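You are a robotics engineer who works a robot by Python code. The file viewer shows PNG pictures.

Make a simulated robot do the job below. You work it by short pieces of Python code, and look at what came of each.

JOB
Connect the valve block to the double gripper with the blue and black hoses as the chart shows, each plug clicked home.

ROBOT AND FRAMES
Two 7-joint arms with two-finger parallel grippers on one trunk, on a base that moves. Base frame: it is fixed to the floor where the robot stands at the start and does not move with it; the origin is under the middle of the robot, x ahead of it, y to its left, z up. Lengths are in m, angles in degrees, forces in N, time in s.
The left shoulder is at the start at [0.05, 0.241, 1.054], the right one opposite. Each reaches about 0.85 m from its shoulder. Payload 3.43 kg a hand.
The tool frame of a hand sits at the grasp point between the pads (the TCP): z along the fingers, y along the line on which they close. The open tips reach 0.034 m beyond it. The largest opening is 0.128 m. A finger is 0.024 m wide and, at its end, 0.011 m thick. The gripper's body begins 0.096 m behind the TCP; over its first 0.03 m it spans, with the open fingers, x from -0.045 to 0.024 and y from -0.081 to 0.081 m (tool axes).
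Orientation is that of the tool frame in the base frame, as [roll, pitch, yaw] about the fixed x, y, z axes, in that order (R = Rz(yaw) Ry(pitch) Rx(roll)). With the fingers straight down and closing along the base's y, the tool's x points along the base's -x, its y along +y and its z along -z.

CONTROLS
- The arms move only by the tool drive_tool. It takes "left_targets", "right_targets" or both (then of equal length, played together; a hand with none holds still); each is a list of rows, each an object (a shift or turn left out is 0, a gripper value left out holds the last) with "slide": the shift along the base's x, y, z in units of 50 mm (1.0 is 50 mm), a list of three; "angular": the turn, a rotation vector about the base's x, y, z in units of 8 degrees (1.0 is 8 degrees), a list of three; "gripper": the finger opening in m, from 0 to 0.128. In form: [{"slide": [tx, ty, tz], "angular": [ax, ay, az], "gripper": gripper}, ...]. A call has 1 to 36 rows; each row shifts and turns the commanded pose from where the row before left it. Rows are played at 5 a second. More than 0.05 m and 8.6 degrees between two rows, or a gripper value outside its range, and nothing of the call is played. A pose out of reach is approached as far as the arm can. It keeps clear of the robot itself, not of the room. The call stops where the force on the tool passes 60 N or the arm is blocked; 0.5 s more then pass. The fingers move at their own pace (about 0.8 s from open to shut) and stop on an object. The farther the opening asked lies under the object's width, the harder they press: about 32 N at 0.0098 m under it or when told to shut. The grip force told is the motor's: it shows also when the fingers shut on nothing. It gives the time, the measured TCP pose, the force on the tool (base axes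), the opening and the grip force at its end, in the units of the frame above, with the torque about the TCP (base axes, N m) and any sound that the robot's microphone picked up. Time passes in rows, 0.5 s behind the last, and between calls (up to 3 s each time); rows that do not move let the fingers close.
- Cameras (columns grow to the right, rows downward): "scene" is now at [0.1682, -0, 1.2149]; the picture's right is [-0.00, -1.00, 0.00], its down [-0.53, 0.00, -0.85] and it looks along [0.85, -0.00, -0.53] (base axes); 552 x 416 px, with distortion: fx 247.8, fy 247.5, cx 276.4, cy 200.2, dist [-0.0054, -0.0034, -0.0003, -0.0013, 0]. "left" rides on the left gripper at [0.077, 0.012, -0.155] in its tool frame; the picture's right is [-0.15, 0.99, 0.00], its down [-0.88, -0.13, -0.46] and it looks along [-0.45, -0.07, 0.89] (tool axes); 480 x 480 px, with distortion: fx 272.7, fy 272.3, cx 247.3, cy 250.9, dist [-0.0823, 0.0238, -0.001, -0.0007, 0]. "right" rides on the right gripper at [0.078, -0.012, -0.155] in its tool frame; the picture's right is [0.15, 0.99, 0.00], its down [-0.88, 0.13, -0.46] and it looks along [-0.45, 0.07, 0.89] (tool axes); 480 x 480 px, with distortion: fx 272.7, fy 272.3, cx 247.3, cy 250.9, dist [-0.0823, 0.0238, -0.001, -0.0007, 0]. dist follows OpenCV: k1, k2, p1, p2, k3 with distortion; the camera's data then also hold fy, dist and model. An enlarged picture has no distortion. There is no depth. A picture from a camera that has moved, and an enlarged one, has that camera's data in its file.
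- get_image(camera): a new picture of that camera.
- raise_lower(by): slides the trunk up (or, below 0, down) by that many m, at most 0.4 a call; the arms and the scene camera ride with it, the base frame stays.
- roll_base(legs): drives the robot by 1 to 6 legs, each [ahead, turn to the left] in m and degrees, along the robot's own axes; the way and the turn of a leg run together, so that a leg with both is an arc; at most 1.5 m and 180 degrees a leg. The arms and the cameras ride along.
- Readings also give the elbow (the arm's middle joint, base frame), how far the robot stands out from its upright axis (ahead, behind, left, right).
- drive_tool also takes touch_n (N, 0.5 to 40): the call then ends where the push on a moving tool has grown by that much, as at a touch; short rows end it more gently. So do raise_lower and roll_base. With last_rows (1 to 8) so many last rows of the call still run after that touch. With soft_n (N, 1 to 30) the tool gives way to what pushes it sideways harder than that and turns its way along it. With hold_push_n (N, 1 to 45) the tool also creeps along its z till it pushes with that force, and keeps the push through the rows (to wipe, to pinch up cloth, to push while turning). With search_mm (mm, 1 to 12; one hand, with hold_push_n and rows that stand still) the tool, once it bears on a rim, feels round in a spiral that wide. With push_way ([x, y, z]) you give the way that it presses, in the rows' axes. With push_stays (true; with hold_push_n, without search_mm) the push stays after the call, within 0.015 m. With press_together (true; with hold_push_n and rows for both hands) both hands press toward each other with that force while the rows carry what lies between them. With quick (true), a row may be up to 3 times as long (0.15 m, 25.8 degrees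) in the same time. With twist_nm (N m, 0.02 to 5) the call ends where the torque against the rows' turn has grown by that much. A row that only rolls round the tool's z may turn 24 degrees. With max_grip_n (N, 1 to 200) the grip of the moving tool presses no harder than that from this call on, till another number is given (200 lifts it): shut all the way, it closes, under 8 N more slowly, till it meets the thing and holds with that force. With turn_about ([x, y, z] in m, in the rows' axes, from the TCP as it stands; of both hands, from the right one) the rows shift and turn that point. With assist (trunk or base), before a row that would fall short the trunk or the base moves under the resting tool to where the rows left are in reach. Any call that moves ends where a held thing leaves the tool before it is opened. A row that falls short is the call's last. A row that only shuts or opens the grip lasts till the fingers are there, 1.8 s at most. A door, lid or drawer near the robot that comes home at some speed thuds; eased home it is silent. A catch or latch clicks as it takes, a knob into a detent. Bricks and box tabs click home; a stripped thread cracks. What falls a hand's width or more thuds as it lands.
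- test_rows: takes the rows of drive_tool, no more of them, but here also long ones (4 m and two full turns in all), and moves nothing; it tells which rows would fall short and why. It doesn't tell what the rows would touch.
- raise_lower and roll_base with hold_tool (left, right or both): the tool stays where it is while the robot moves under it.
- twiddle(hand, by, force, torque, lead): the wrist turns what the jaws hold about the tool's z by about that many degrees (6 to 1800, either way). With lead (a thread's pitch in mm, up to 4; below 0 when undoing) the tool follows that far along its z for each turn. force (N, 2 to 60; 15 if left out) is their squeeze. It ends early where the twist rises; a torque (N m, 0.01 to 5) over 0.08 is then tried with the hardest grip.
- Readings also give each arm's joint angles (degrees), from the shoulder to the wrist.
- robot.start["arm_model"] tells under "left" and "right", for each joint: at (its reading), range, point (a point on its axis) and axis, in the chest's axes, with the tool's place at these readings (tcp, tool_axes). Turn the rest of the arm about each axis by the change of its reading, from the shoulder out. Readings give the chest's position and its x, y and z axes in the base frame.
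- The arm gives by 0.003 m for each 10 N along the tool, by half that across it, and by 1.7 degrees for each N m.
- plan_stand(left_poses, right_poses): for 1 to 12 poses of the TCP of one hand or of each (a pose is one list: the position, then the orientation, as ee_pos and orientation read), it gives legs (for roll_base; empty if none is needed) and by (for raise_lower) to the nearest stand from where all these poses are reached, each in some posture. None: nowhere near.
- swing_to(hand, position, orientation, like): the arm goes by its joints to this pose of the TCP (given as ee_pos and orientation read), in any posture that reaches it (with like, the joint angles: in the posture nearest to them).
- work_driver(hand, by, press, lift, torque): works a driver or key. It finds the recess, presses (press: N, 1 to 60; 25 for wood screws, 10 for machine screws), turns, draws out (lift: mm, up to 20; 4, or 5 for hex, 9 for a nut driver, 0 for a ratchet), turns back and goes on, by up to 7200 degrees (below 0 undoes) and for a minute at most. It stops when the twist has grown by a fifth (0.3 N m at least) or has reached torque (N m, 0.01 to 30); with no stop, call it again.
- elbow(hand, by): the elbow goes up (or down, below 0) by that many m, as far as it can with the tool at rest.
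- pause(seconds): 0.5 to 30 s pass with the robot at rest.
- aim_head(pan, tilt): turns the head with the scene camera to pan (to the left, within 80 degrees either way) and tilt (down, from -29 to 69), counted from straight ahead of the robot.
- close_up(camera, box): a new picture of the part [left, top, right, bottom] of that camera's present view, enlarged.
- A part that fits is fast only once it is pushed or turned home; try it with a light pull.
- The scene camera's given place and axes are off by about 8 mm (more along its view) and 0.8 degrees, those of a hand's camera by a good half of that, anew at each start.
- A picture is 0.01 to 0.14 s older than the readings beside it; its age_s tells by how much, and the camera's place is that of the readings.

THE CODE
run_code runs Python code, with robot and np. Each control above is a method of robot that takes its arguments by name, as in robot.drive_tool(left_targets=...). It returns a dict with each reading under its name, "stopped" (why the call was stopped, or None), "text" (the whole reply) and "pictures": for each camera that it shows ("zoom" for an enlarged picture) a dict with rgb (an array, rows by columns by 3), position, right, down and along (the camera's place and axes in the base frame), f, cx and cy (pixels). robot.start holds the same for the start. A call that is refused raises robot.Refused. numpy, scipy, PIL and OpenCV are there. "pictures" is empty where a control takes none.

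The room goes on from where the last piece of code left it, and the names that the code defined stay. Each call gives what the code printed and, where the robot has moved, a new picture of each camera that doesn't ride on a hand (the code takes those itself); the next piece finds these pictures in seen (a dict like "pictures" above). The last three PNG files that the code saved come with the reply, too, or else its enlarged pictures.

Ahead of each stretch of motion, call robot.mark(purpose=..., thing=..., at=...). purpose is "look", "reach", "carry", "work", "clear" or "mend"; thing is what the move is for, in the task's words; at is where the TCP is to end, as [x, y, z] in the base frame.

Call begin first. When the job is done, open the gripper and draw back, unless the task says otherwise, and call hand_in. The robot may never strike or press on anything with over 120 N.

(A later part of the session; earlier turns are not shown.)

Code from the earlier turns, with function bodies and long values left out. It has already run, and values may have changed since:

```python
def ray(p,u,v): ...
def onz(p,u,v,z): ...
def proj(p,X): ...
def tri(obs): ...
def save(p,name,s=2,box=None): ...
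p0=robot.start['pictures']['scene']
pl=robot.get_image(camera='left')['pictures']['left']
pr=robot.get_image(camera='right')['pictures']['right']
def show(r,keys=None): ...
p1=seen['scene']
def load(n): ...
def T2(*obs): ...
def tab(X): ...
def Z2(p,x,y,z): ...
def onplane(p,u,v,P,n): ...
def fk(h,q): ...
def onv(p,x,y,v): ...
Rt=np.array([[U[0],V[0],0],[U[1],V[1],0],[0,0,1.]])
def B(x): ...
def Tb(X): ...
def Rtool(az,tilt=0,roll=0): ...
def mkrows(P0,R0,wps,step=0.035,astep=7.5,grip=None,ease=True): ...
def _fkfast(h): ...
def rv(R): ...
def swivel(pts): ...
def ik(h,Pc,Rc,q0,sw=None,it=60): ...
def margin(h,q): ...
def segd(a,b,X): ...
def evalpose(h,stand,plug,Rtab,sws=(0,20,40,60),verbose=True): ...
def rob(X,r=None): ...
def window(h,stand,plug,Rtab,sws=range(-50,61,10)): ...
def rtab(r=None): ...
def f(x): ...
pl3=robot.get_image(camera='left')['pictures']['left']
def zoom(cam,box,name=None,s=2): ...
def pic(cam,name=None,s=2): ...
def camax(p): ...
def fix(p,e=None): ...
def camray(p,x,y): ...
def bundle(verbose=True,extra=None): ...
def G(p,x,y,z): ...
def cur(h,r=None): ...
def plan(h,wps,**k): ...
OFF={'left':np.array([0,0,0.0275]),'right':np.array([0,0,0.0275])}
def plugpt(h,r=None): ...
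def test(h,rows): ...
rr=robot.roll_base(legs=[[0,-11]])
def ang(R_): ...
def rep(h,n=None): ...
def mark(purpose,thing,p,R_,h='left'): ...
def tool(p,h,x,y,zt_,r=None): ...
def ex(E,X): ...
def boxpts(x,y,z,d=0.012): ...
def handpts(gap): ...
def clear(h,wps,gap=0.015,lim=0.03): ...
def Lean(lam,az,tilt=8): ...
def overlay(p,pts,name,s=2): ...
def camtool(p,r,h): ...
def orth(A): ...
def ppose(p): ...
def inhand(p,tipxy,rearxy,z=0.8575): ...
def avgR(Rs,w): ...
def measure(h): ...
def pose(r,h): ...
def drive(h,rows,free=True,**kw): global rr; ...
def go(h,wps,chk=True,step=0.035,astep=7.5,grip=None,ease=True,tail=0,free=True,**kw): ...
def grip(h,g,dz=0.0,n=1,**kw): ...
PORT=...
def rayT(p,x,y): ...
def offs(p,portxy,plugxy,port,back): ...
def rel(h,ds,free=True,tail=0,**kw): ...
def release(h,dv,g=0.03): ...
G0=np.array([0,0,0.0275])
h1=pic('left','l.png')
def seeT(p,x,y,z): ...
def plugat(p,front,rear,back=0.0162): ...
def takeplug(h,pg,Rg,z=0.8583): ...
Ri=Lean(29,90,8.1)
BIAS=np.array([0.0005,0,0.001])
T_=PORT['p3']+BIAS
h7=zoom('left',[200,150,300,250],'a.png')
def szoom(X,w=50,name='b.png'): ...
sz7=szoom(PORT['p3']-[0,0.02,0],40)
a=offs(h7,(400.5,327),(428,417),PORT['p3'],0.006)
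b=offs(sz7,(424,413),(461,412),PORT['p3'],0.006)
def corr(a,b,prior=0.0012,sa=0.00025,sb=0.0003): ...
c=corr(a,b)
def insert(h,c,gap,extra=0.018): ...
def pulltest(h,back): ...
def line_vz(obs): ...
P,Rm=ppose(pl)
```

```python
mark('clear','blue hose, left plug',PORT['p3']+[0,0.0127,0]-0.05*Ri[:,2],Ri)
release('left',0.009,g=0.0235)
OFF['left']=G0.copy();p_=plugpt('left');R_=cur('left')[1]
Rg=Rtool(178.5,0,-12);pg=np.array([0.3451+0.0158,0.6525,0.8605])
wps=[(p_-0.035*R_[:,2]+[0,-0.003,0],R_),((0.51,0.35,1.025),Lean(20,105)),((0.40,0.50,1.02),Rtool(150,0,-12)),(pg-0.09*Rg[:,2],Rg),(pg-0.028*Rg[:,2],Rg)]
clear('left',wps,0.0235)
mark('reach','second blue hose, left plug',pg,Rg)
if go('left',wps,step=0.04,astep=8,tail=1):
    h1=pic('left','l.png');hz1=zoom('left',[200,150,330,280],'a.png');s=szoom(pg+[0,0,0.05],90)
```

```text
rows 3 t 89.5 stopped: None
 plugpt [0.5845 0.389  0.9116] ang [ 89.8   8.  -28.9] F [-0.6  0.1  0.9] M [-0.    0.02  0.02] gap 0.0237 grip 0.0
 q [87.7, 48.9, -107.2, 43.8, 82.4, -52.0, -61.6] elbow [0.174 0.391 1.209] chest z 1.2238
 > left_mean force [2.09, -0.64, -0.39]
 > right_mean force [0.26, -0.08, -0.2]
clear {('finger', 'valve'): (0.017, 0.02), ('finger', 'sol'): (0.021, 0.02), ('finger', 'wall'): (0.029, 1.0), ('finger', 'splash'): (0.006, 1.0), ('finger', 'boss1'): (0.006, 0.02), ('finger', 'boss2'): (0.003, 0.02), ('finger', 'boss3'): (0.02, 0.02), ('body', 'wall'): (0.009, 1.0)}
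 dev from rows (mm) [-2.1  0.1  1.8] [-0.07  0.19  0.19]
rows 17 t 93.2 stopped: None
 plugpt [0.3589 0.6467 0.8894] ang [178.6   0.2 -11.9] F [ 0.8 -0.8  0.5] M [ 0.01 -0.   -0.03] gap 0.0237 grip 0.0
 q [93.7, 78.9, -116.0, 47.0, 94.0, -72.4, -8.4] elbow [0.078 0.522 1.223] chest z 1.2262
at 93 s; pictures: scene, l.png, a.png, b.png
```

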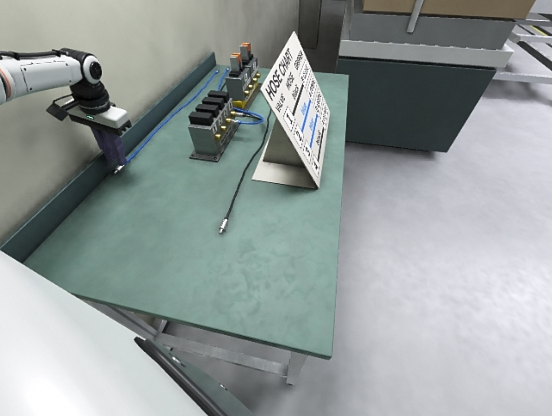

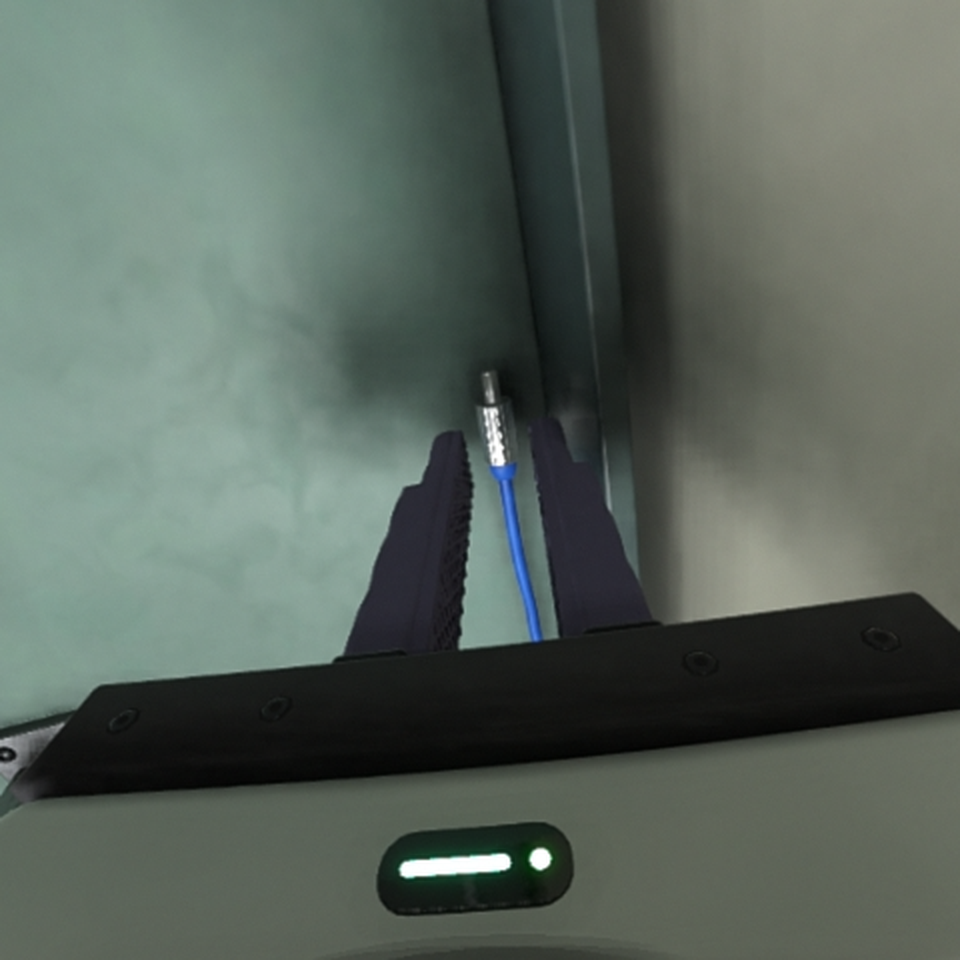

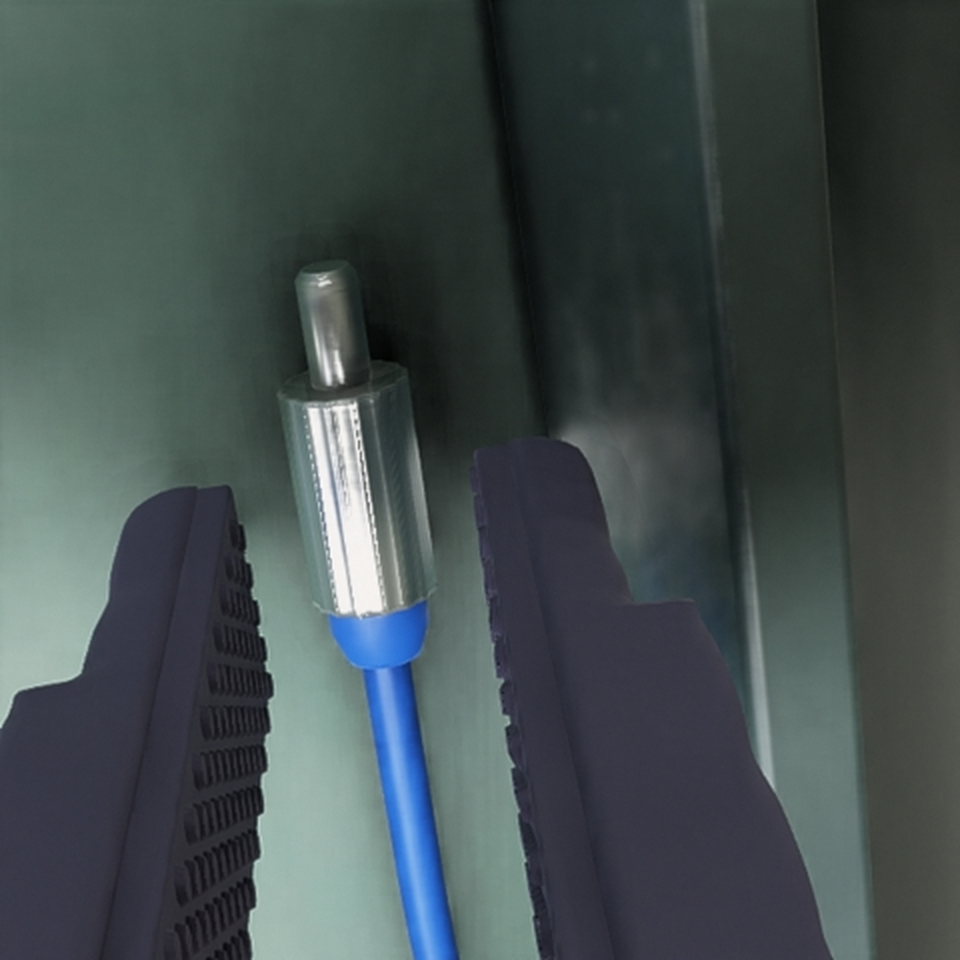

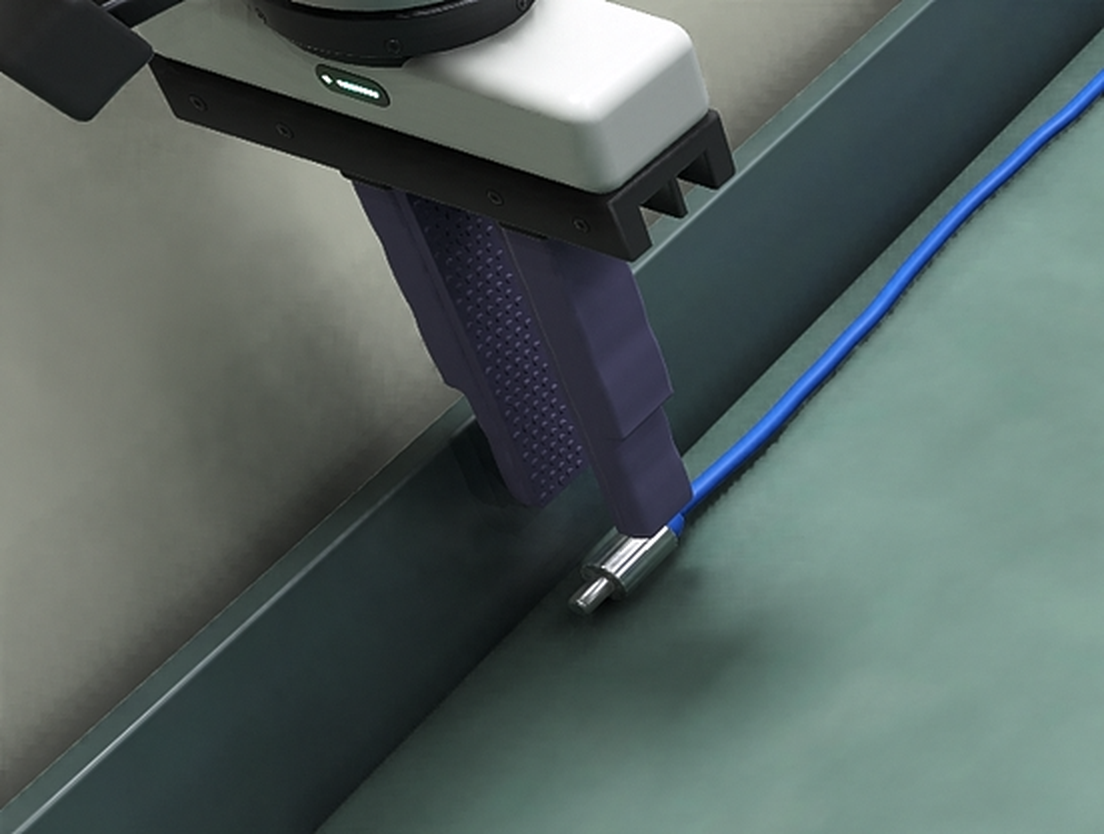

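```python
pg,az=plugat(hz1,(342,382),(375,598),back=0.0158)
print(pg,'splash foot',seeT(hz1,492,0,0.85),seeT(hz1,548,420,0.85))
Rg=Rtool(az,0,-12)
# tool-centre line passes 1.3 mm on the near side of the plug's axis; tips end about 3.5 mm beyond the axis
pt=pg-0.0013*Rg[:,1]-0.003*Rg[:,2]
print(pt)
clear('left',[(pt,Rg)],0.0237)
rows=plan('left',[(pt-0.008*Rg[:,2],Rg)],step=0.008,ease=False);drive('left',rows+[dict(slide=[0,0,0])])
h2=zoom('left',[190,160,310,280],'a.png')
```

```text
front [0.346  0.6534 0.8575] len 0.0267 az 178.3765125348206
[0.3618 0.653  0.8575] splash foot [0.3102 0.6785 0.85  ] [0.3587 0.6785 0.85  ]
[0.3617 0.6511 0.8602]
clear {('finger', 'wall'): (0.025, 1.0), ('finger', 'splash'): (0.002, 1.0), ('body', 'wall'): (0.004, 1.0)}
 dev from rows (mm) [ 2.6 -2.1 -0.6] [-0.14 -0.08 -0.06]
rows 4 t 94.5 stopped: None
 plugpt [0.3639 0.6475 0.8674] ang [178.3  -0.1 -11.9] F [ 0.9  0.5 -0.3] M [ 0.02 -0.01  0.01] gap 0.0237 grip 0.1
 q [88.5, 76.5, -115.9, 43.3, 98.0, -68.8, -10.2] elbow [0.086 0.512 1.214] chest z 1.2261
at 94 s; pictures: scene, a.png
```

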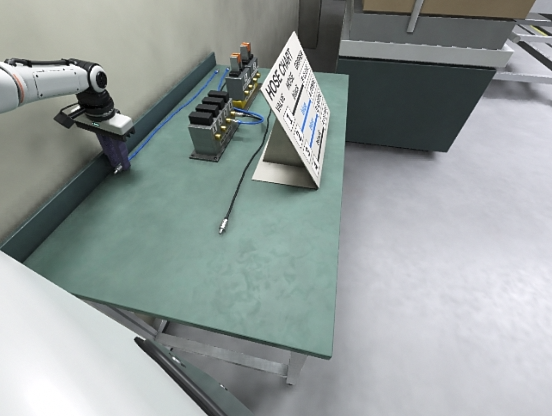

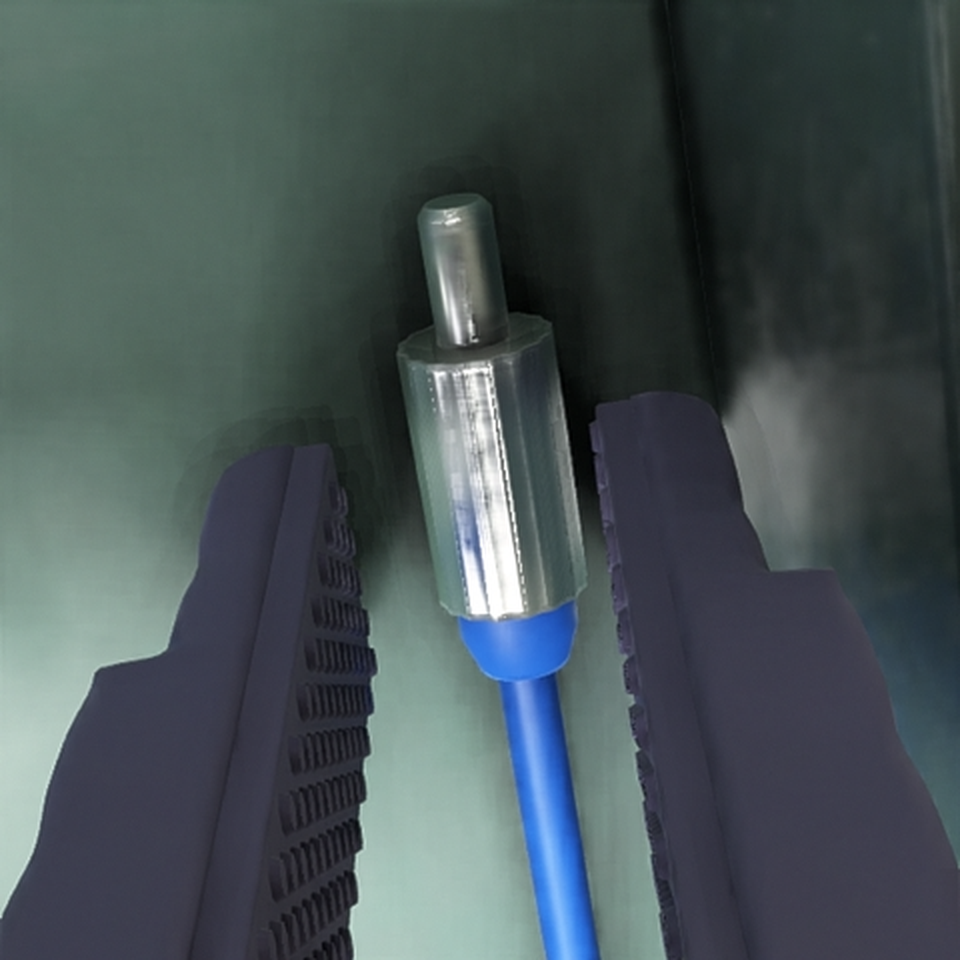

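```python
pg,az=plugat(h2,(475,338),(514,596),back=0.016)
pt=pg-0.0013*Rg[:,1]-0.003*Rg[:,2];print(pt,plugpt('left'))
go('left',[(pt-0.003*Rg[:,2],Rg),(pt+0.003*Rg[:,2],Rg)],step=0.0016,ease=False,touch_n=2.5,chk=False,free=False)
h2=zoom('left',[190,160,310,280],'a.png');s=szoom(pg+[0,0,0.01],40)
```

```text
front [0.3456 0.6531 0.8575] len 0.0266 az 178.25730995218333
[0.3615 0.6507 0.8602] [0.3639 0.6475 0.8674]
rows 8 t 96.5 stopped: stopped in row 7 (left hand): the force on the tool changed by as much as was asked; the commanded pose now lies on the row's line, as far along as the tool got
 plugpt [0.3612 0.6507 0.861 ] ang [178.3  -0.1 -11.9] F [ 0.9 -0.7 -0.7] M [-0.03  0.01  0.02] gap 0.0237 grip 0.0
 q [87.0, 76.4, -115.7, 42.8, 99.0, -67.7, -10.7] elbow [0.086 0.513 1.21 ] chest z 1.2261
at 96 s; pictures: scene, a.png, b.png
```

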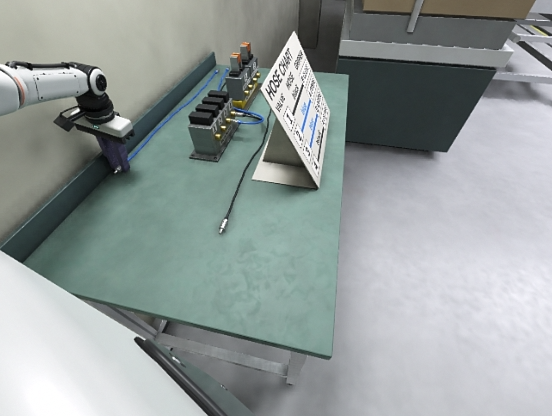

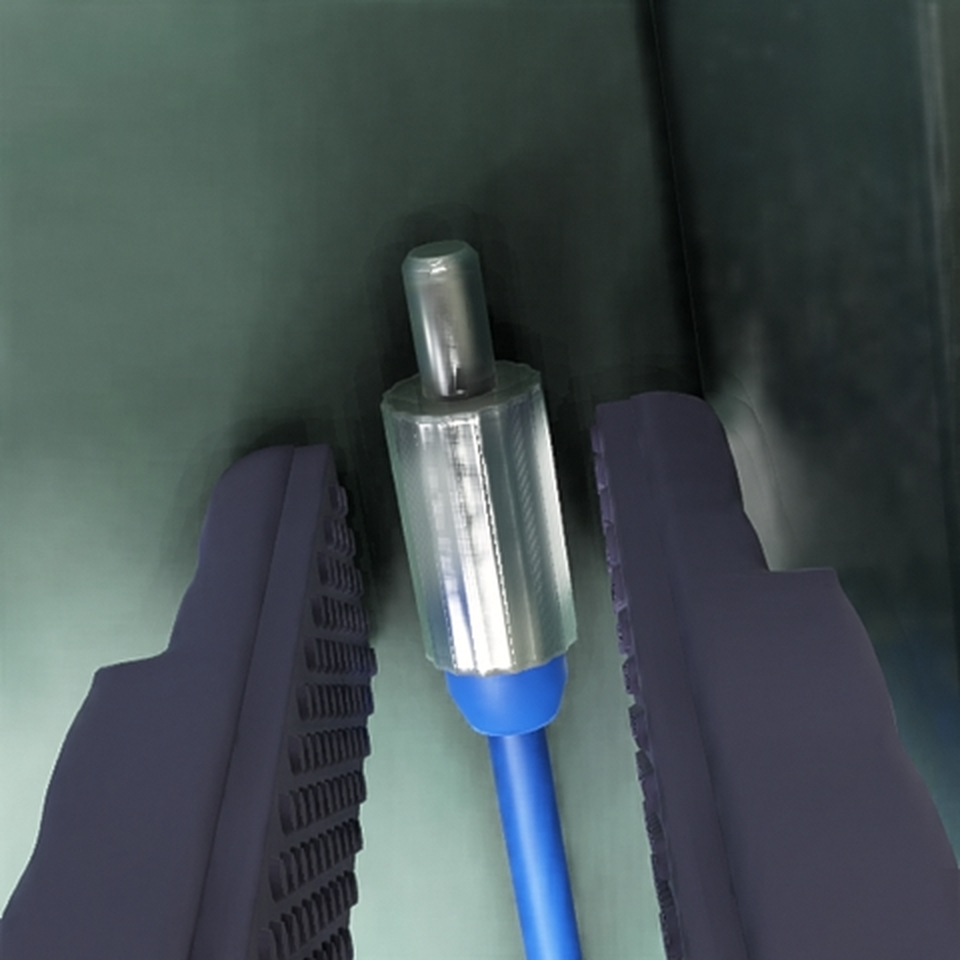

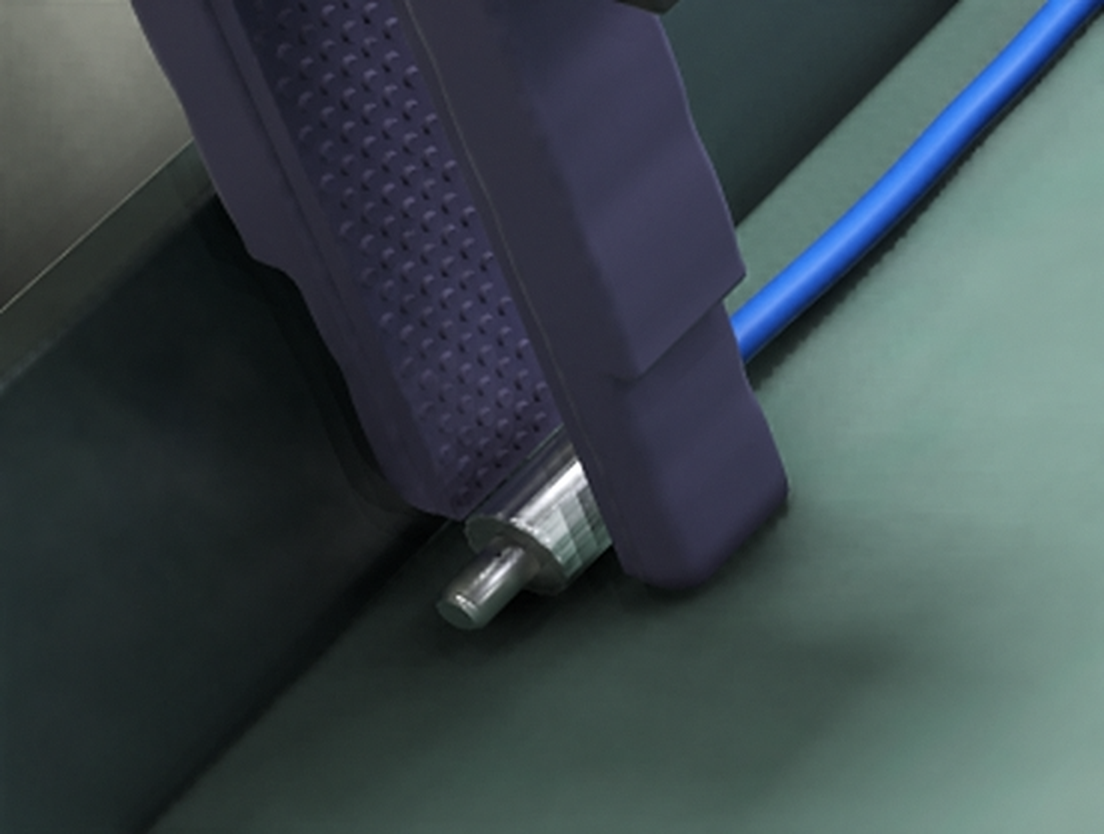

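```python
drive('left',[dict(slide=[float(x) for x in Rt@np.array([0,-0.0003,-0.0006])/0.05],gripper=0.0),dict(slide=[0,0,-0.0008/0.05])]+[dict(slide=[0,0,0])]*3,free=False)
h3=zoom('left',[190,160,310,280],'a.png');s=szoom(pg+[0,0,0.01],40);print(Tb(ppose(h3)[0]))
```

```text
rows 5 t 98.0 stopped: None
 plugpt [0.3611 0.6508 0.8605] ang [178.3  -0.  -12.4] F [0.6 0.4 2.6] M [ 0.01 -0.01 -0.02] gap 0.0137 grip 31.7
 q [87.1, 76.4, -115.9, 43.3, 98.3, -67.6, -10.0] elbow [0.086 0.513 1.21 ] chest z 1.2261
 > left_mean force [0.29, 0.33, 2.32]
 > right_mean force [0.02, 0.53, -0.15]
[0.361  0.6447 0.8879]
at 98 s; pictures: scene, a.png, b.png
```

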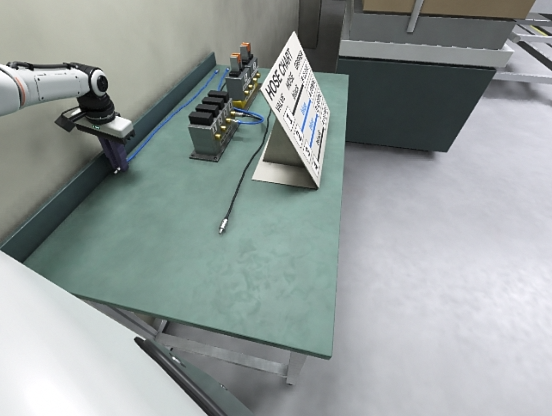

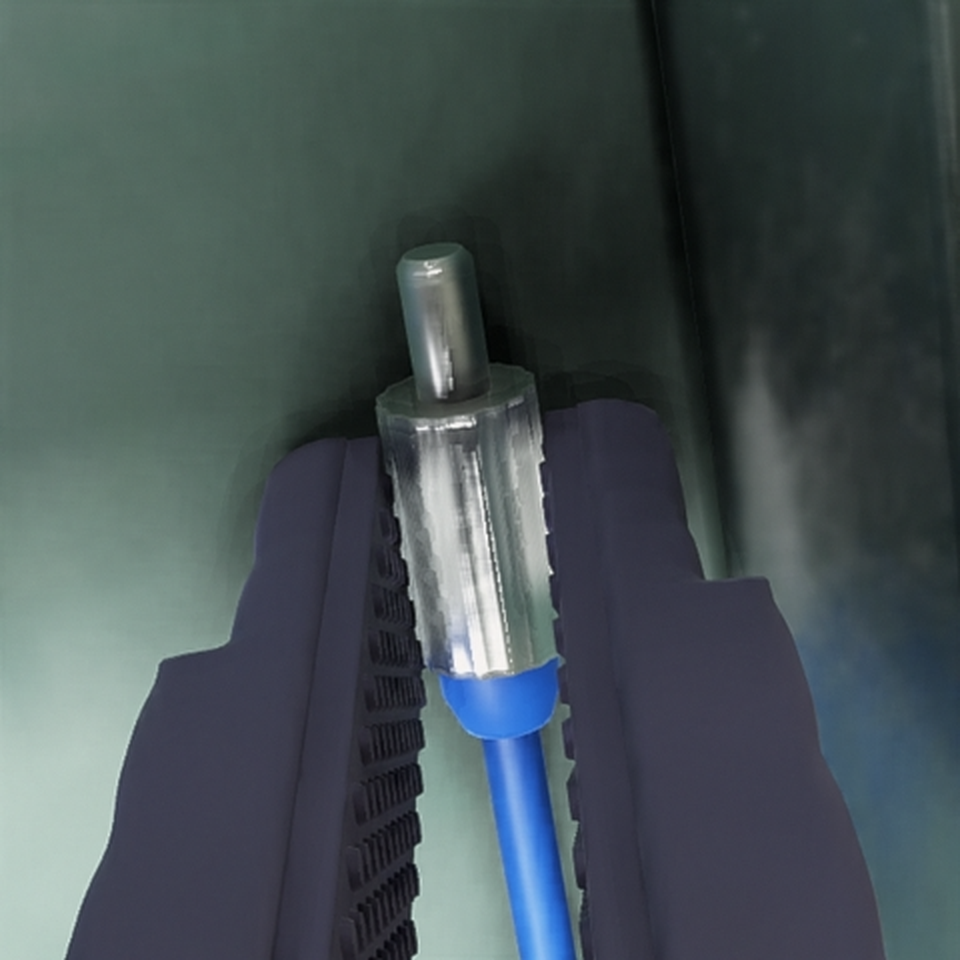

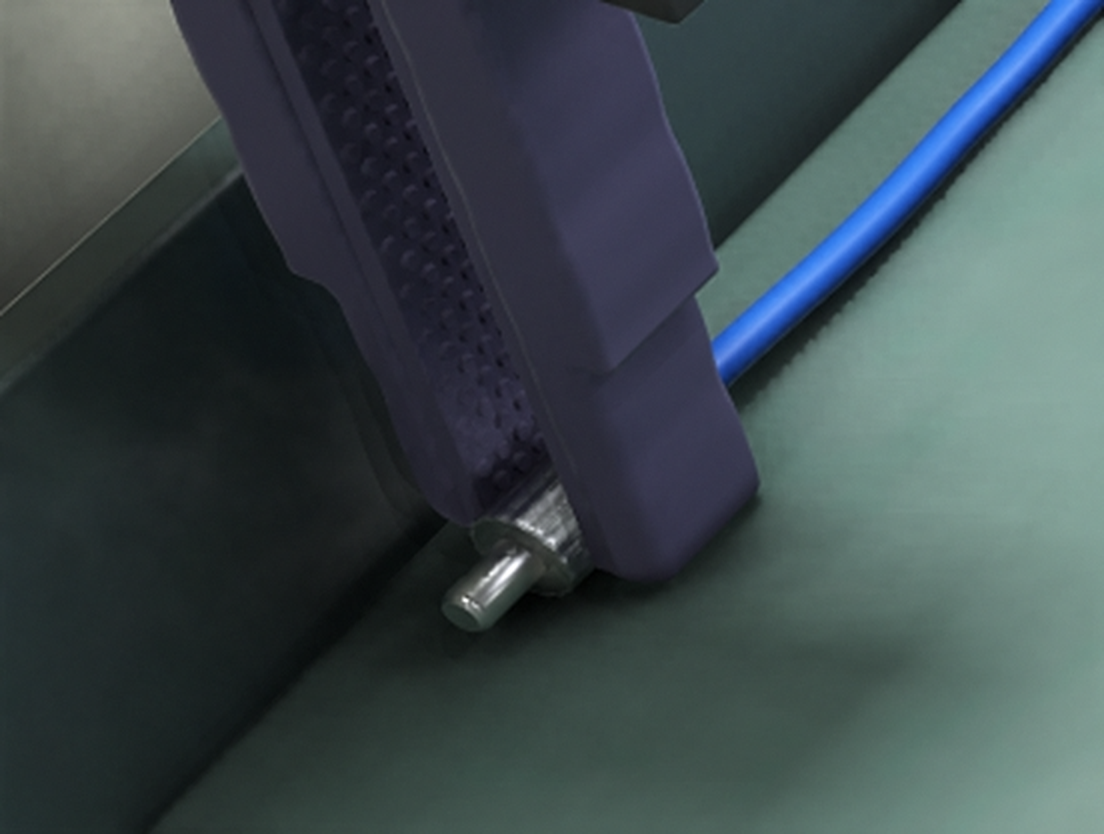

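```python
TIP,AX,Ln=inhand(h3,(432,254),(493,657));print(TIP,AX,Ln,np.degrees(np.arcsin(AX[1:])))
p_=plugpt('left')
mark('carry','second blue hose, left plug',PORT['p2']-[0,0.034,0],Lean(19,90,0))
wps=[(p_+[0.003,-0.012,0.03],Rg),((0.45,0.56,1.01),Lean(20,170,0)),((0.565,0.47,1.025),Lean(30,158,0)),((0.615,0.40,1.025),Lean(40,140,0)),((0.605,0.32,1.0),Lean(35,112,0)),((0.54,0.32,0.96),Lean(20,93,0))]
clear('left',wps)
if go('left',wps,step=0.033,astep=7):
    h5=pic('left','l.png');h6=zoom('left',[190,160,310,280],'b.png');s=zoom('scene',[170,20,330,180],'c.png')
```

```text
[0.0287 0.0005 0.0312] [1.     0.0075 0.    ] 0.03989040982407248 [0.4278 0.0025]
clear {('finger', 'sol'): (0.025, 0.7), ('finger', 'splash'): (0.011, 0.02), ('body', 'wall'): (0.01, 0.02)}
 dev from rows (mm) [-0.6  1.5 -1.1] [ 0.02 -0.03 -0.22]
rows 22 t 102.8 stopped: None
 plugpt [0.5397 0.3207 0.9595] ang [ 93.1  -1.1 -20. ] F [-1.   0.2 -0.5] M [0.03 0.02 0.02] gap 0.0137 grip 31.9
 q [96.5, 52.5, -108.1, 51.0, 93.6, -63.9, -64.1] elbow [0.164 0.41  1.241] chest z 1.2251
at 103 s; pictures: scene, l.png, b.png, c.png
```

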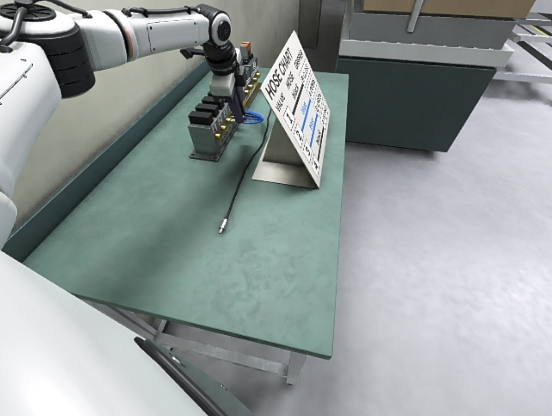

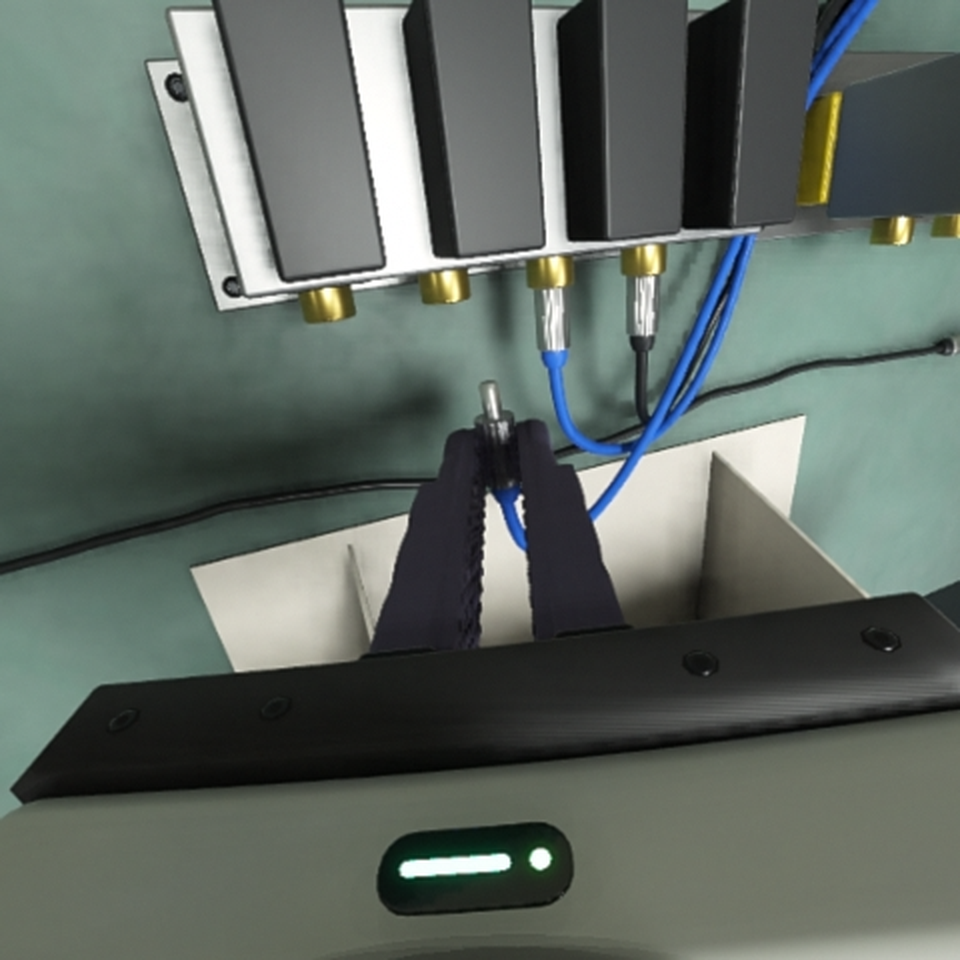

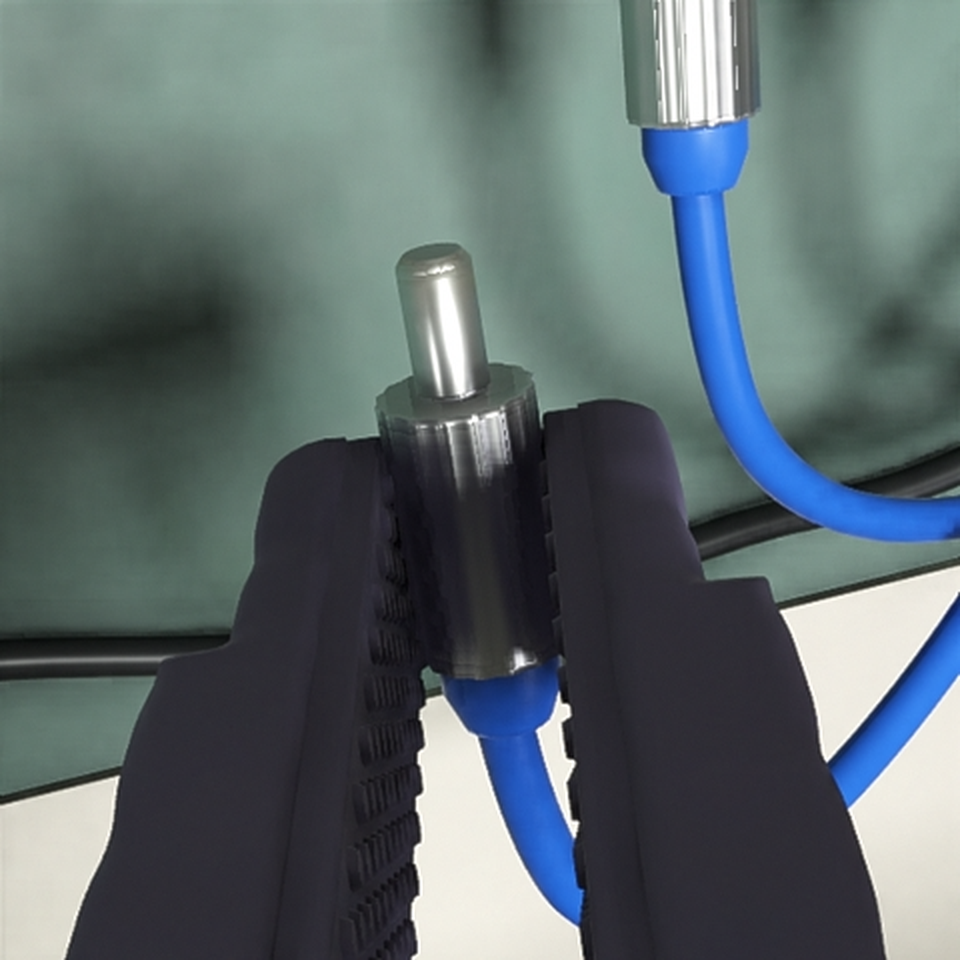

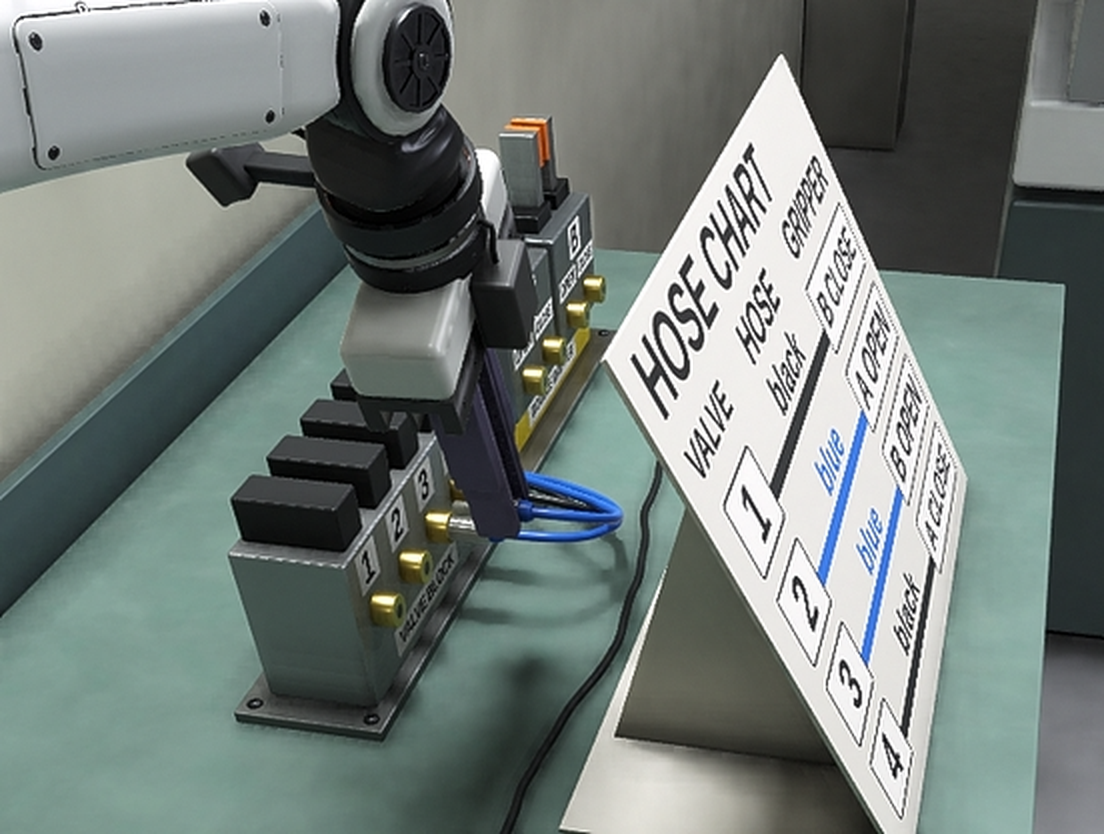

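```python
OFF['left']=np.array([0.0287,0.0004,0.0310]);Ri=Lean(19,90,0);BIAS=np.array([0.0,0,0.0006])
T_=PORT['p2']+BIAS
wps=[(T_+[0,-0.012,0.012],Ri),(T_-[0,0.006,0],Ri)];clear('left',wps+[(T_+[0,0.0127,0],Lean(19,90,-2))])
go('left',wps,step=0.018,tail=1)
h7=zoom('left',[200,150,300,250],'a.png');sz7=szoom(PORT['p2']-[0,0.02,0],40)
```

```text
clear {('finger', 'valve'): (0.015, 1.0), ('finger', 'sol'): (0.019, 1.0), ('finger', 'boss0'): (0.01, 1.0), ('finger', 'boss1'): (0.003, 1.0), ('finger', 'boss2'): (0.017, 1.0)}
 dev from rows (mm) [-1.  -0.8 -0.5] [-0.2   0.28  0.43]
rows 5 t 104.3 stopped: None
 plugpt [0.5384 0.3679 0.9117] ang [ 90.2  -0.1 -18.9] F [ 1.   0.4 -0.3] M [-0.04 -0.01  0.01] gap 0.0137 grip 32.0
 q [90.5, 52.5, -106.5, 47.2, 95.0, -60.6, -70.0] elbow [0.167 0.408 1.22 ] chest z 1.2251
at 104 s; pictures: scene, a.png, b.png
```

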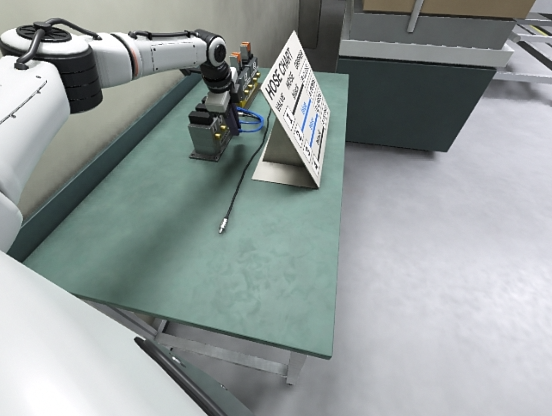

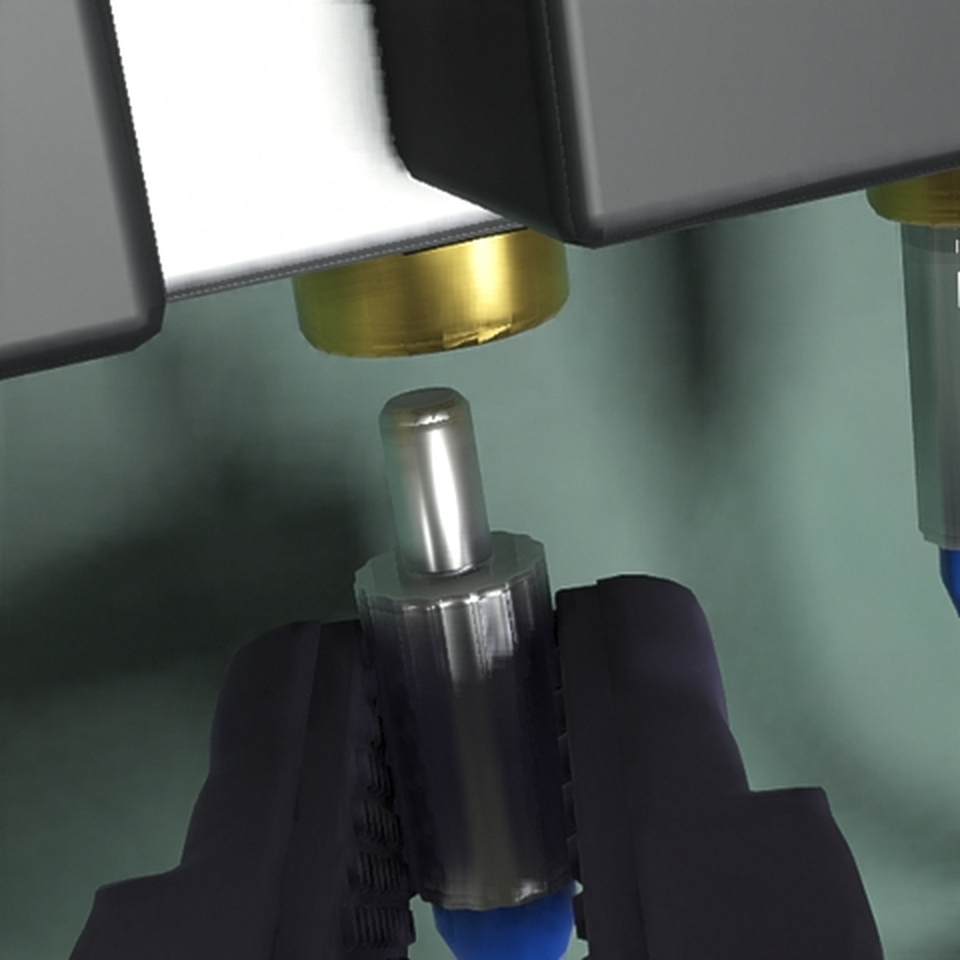

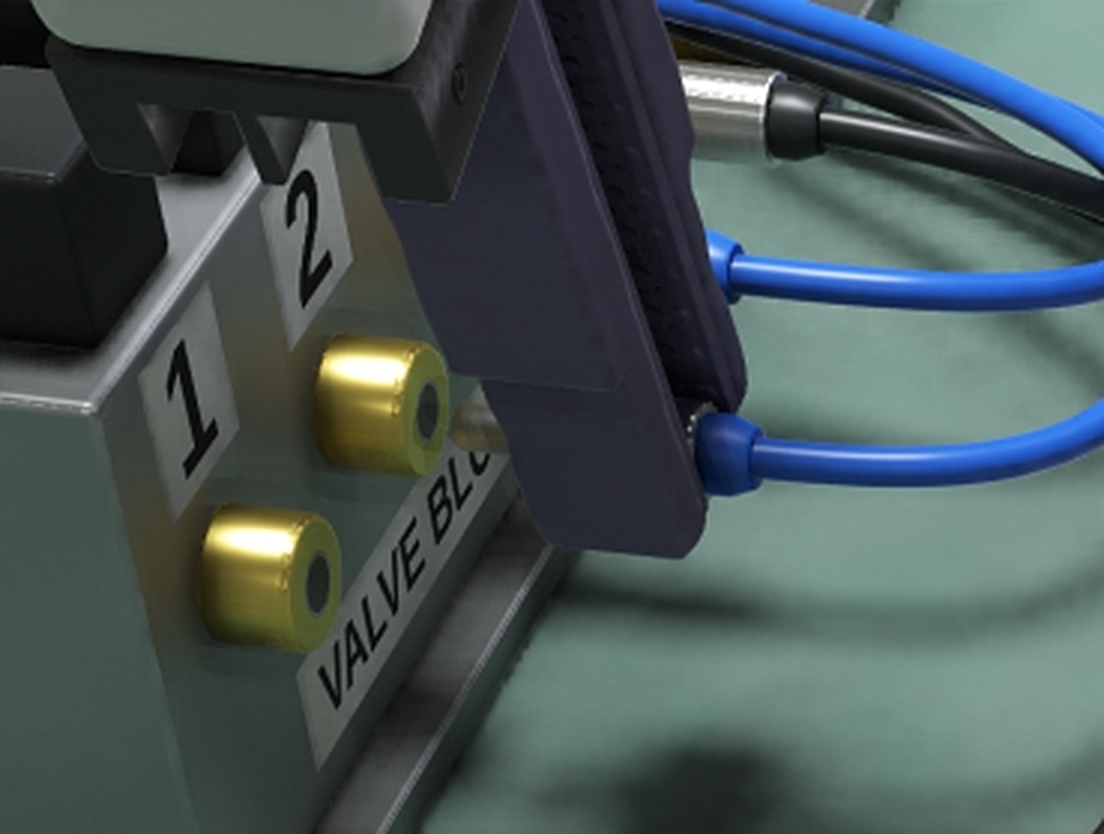

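```python
a=offs(h7,(435,316),(423,400),PORT['p2'],0.006);b=offs(sz7,(427,411),(458,426),PORT['p2'],0.006);c=corr(a,b)
mark('work','second blue hose, left plug into valve port 2',PORT['p2']+[0,0.0127,0],Ri)
insert('left',c,-a[2],extra=0.017)
h8=zoom('left',[200,150,300,250],'a.png');sz8=szoom(PORT['p2']-[0,0.02,0],40)
```

```text
(array([0.9595, 0.2818]), -0.0017841026734410138, np.float64(-0.005985973912266129)) (array([0.5614, 0.8275]), -0.0016439590040570726, np.float64(-0.005022952691879468)) offset du,dz [-0.0015 -0.0009]
rows 13 t 107.1 stopped: None
 plugpt [0.5401 0.3858 0.9119] ang [ 89.8  -1.5 -18.5] F [ -2.2 -19.3  -4. ] M [-0.5   0.07 -0.06] gap 0.0137 grip 31.9
 q [89.1, 53.7, -104.1, 43.9, 97.5, -61.1, -76.4] elbow [0.162 0.416 1.216] chest z 1.2244
 > heard snap
at 107 s; pictures: scene, a.png, b.png
```

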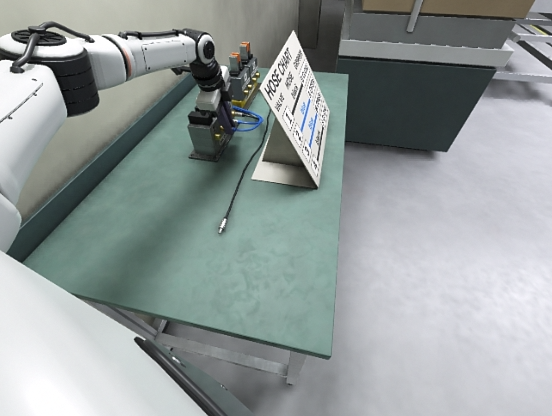

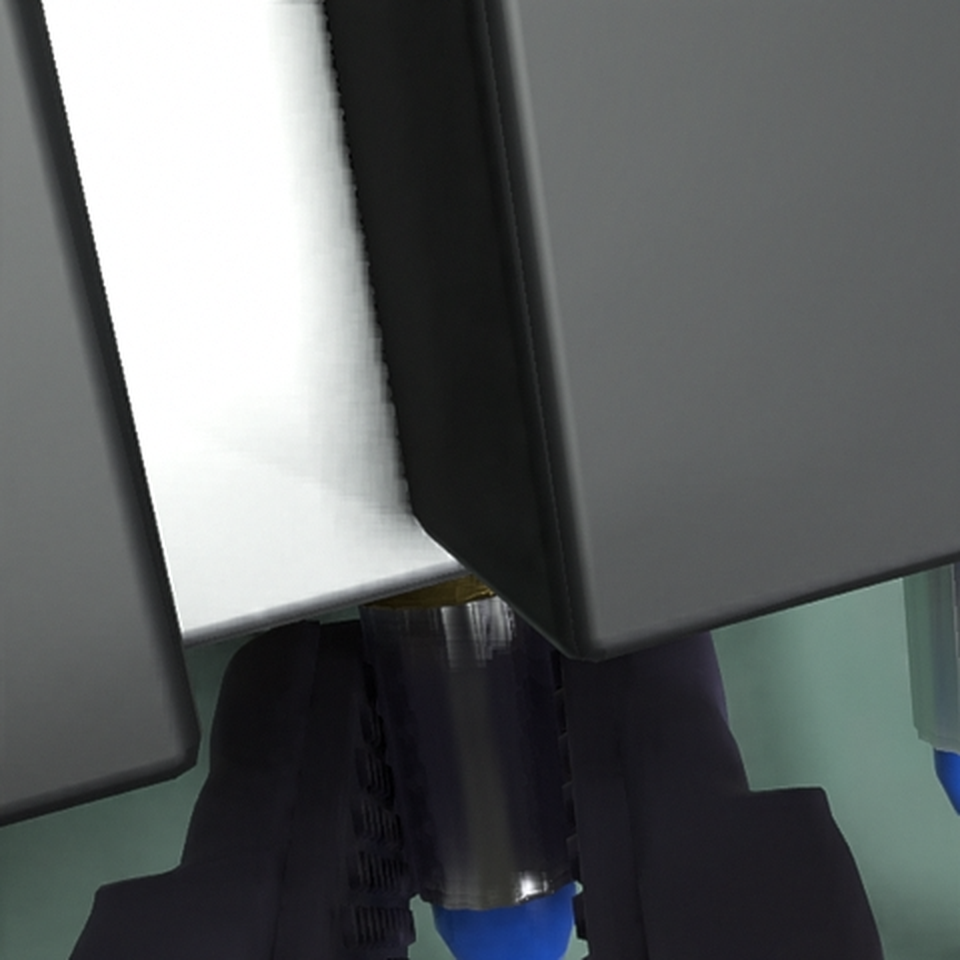

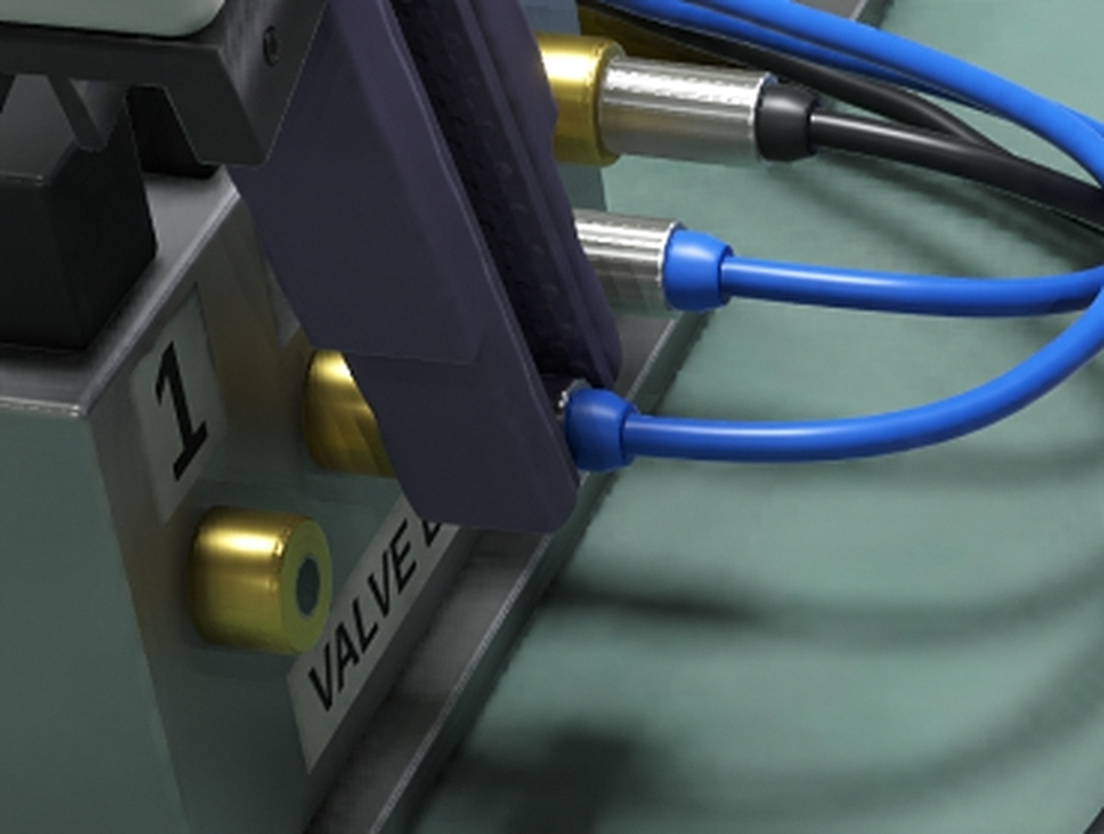

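```python
F=pulltest('left',0.026)
if F[1]>6 and plugpt('left')[1]>0.3835:
    mark('clear','second blue hose, left plug',PORT['p2']+[0,0.0127,0]-0.05*Ri[:,2],Ri)
    release('left',0.008,g=0.03)
    OFF['left']=G0.copy();p_=plugpt('left');R_=cur('left')[1]
    Rg=Rtool(182,8,0);pg=np.array([0.2265,0.2755,0.8585])
    wps=[(p_-0.035*R_[:,2]+[0,-0.004,0],R_),((0.42,0.335,0.975),Lean(12,110,4)),((0.27,0.29,0.94),Rtool(165,6,0)),(pg+[0,0,0.035],Rg)]
    clear('left',wps,0.03)
    mark('reach','second black hose, left plug',pg,Rg)
    if go('left',wps,step=0.04,astep=8,tail=1):
        h1=pic('left','l.png');hz1=zoom('left',[190,140,310,260],'a.png');s=zoom('scene',[165,30,305,170],'b.png')
```

```text
rows 8 t 108.8 stopped: None
 plugpt [0.5403 0.3865 0.9132] ang [ 90.4   0.9 -18.8] F [1.2 8.2 0.4] M [ 0.24 -0.05  0.07] gap 0.0137 grip 32.4
 q [91.5, 52.7, -109.1, 45.7, 96.5, -60.2, -71.8] elbow [0.163 0.41  1.217] chest z 1.2231
 > left_mean force [6.1, 6.25, -0.47]
 > right_mean force [-0.14, -0.12, -0.38]
pull force [ 1.9  8.5 -0.5]
rows 3 t 109.9 stopped: None
 plugpt [0.5392 0.3856 0.9126] ang [ 90.3   0.  -19. ] F [ 1.2 -0.9  1.4] M [-0.01  0.02  0.03] gap 0.0296 grip 0.1
 q [91.4, 53.5, -108.4, 46.3, 97.1, -60.0, -72.6] elbow [0.164 0.415 1.225] chest z 1.2236
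 > left_mean force [1.11, 0.61, -0.32]
 > right_mean force [-0.22, 0.01, -0.35]
clear {('finger', 'valve'): (0.02, 0.03), ('finger', 'sol'): (0.024, 0.03), ('finger', 'boss0'): (0.007, 0.03), ('finger', 'boss1'): (0.006, 0.03), ('finger', 'boss2'): (0.015, 0.03)}
 dev from rows (mm) [ 0.4 -1.4 -0.9] [ 0.11  0.19 -0.12]
rows 15 t 113.0 stopped: None
 plugpt [0.2266 0.2749 0.8931] ang [181.9   8.1  -0.1] F [-0.8 -0.5  0.8] M [-0.01  0.01  0.01] gap 0.0296 grip 0.0
 q [97.3, 75.5, -112.4, 109.0, 93.8, -79.3, 57.7] elbow [0.091 0.508 1.23 ] chest z 1.2275
at 113 s; pictures: scene, l.png, a.png, b.png
```

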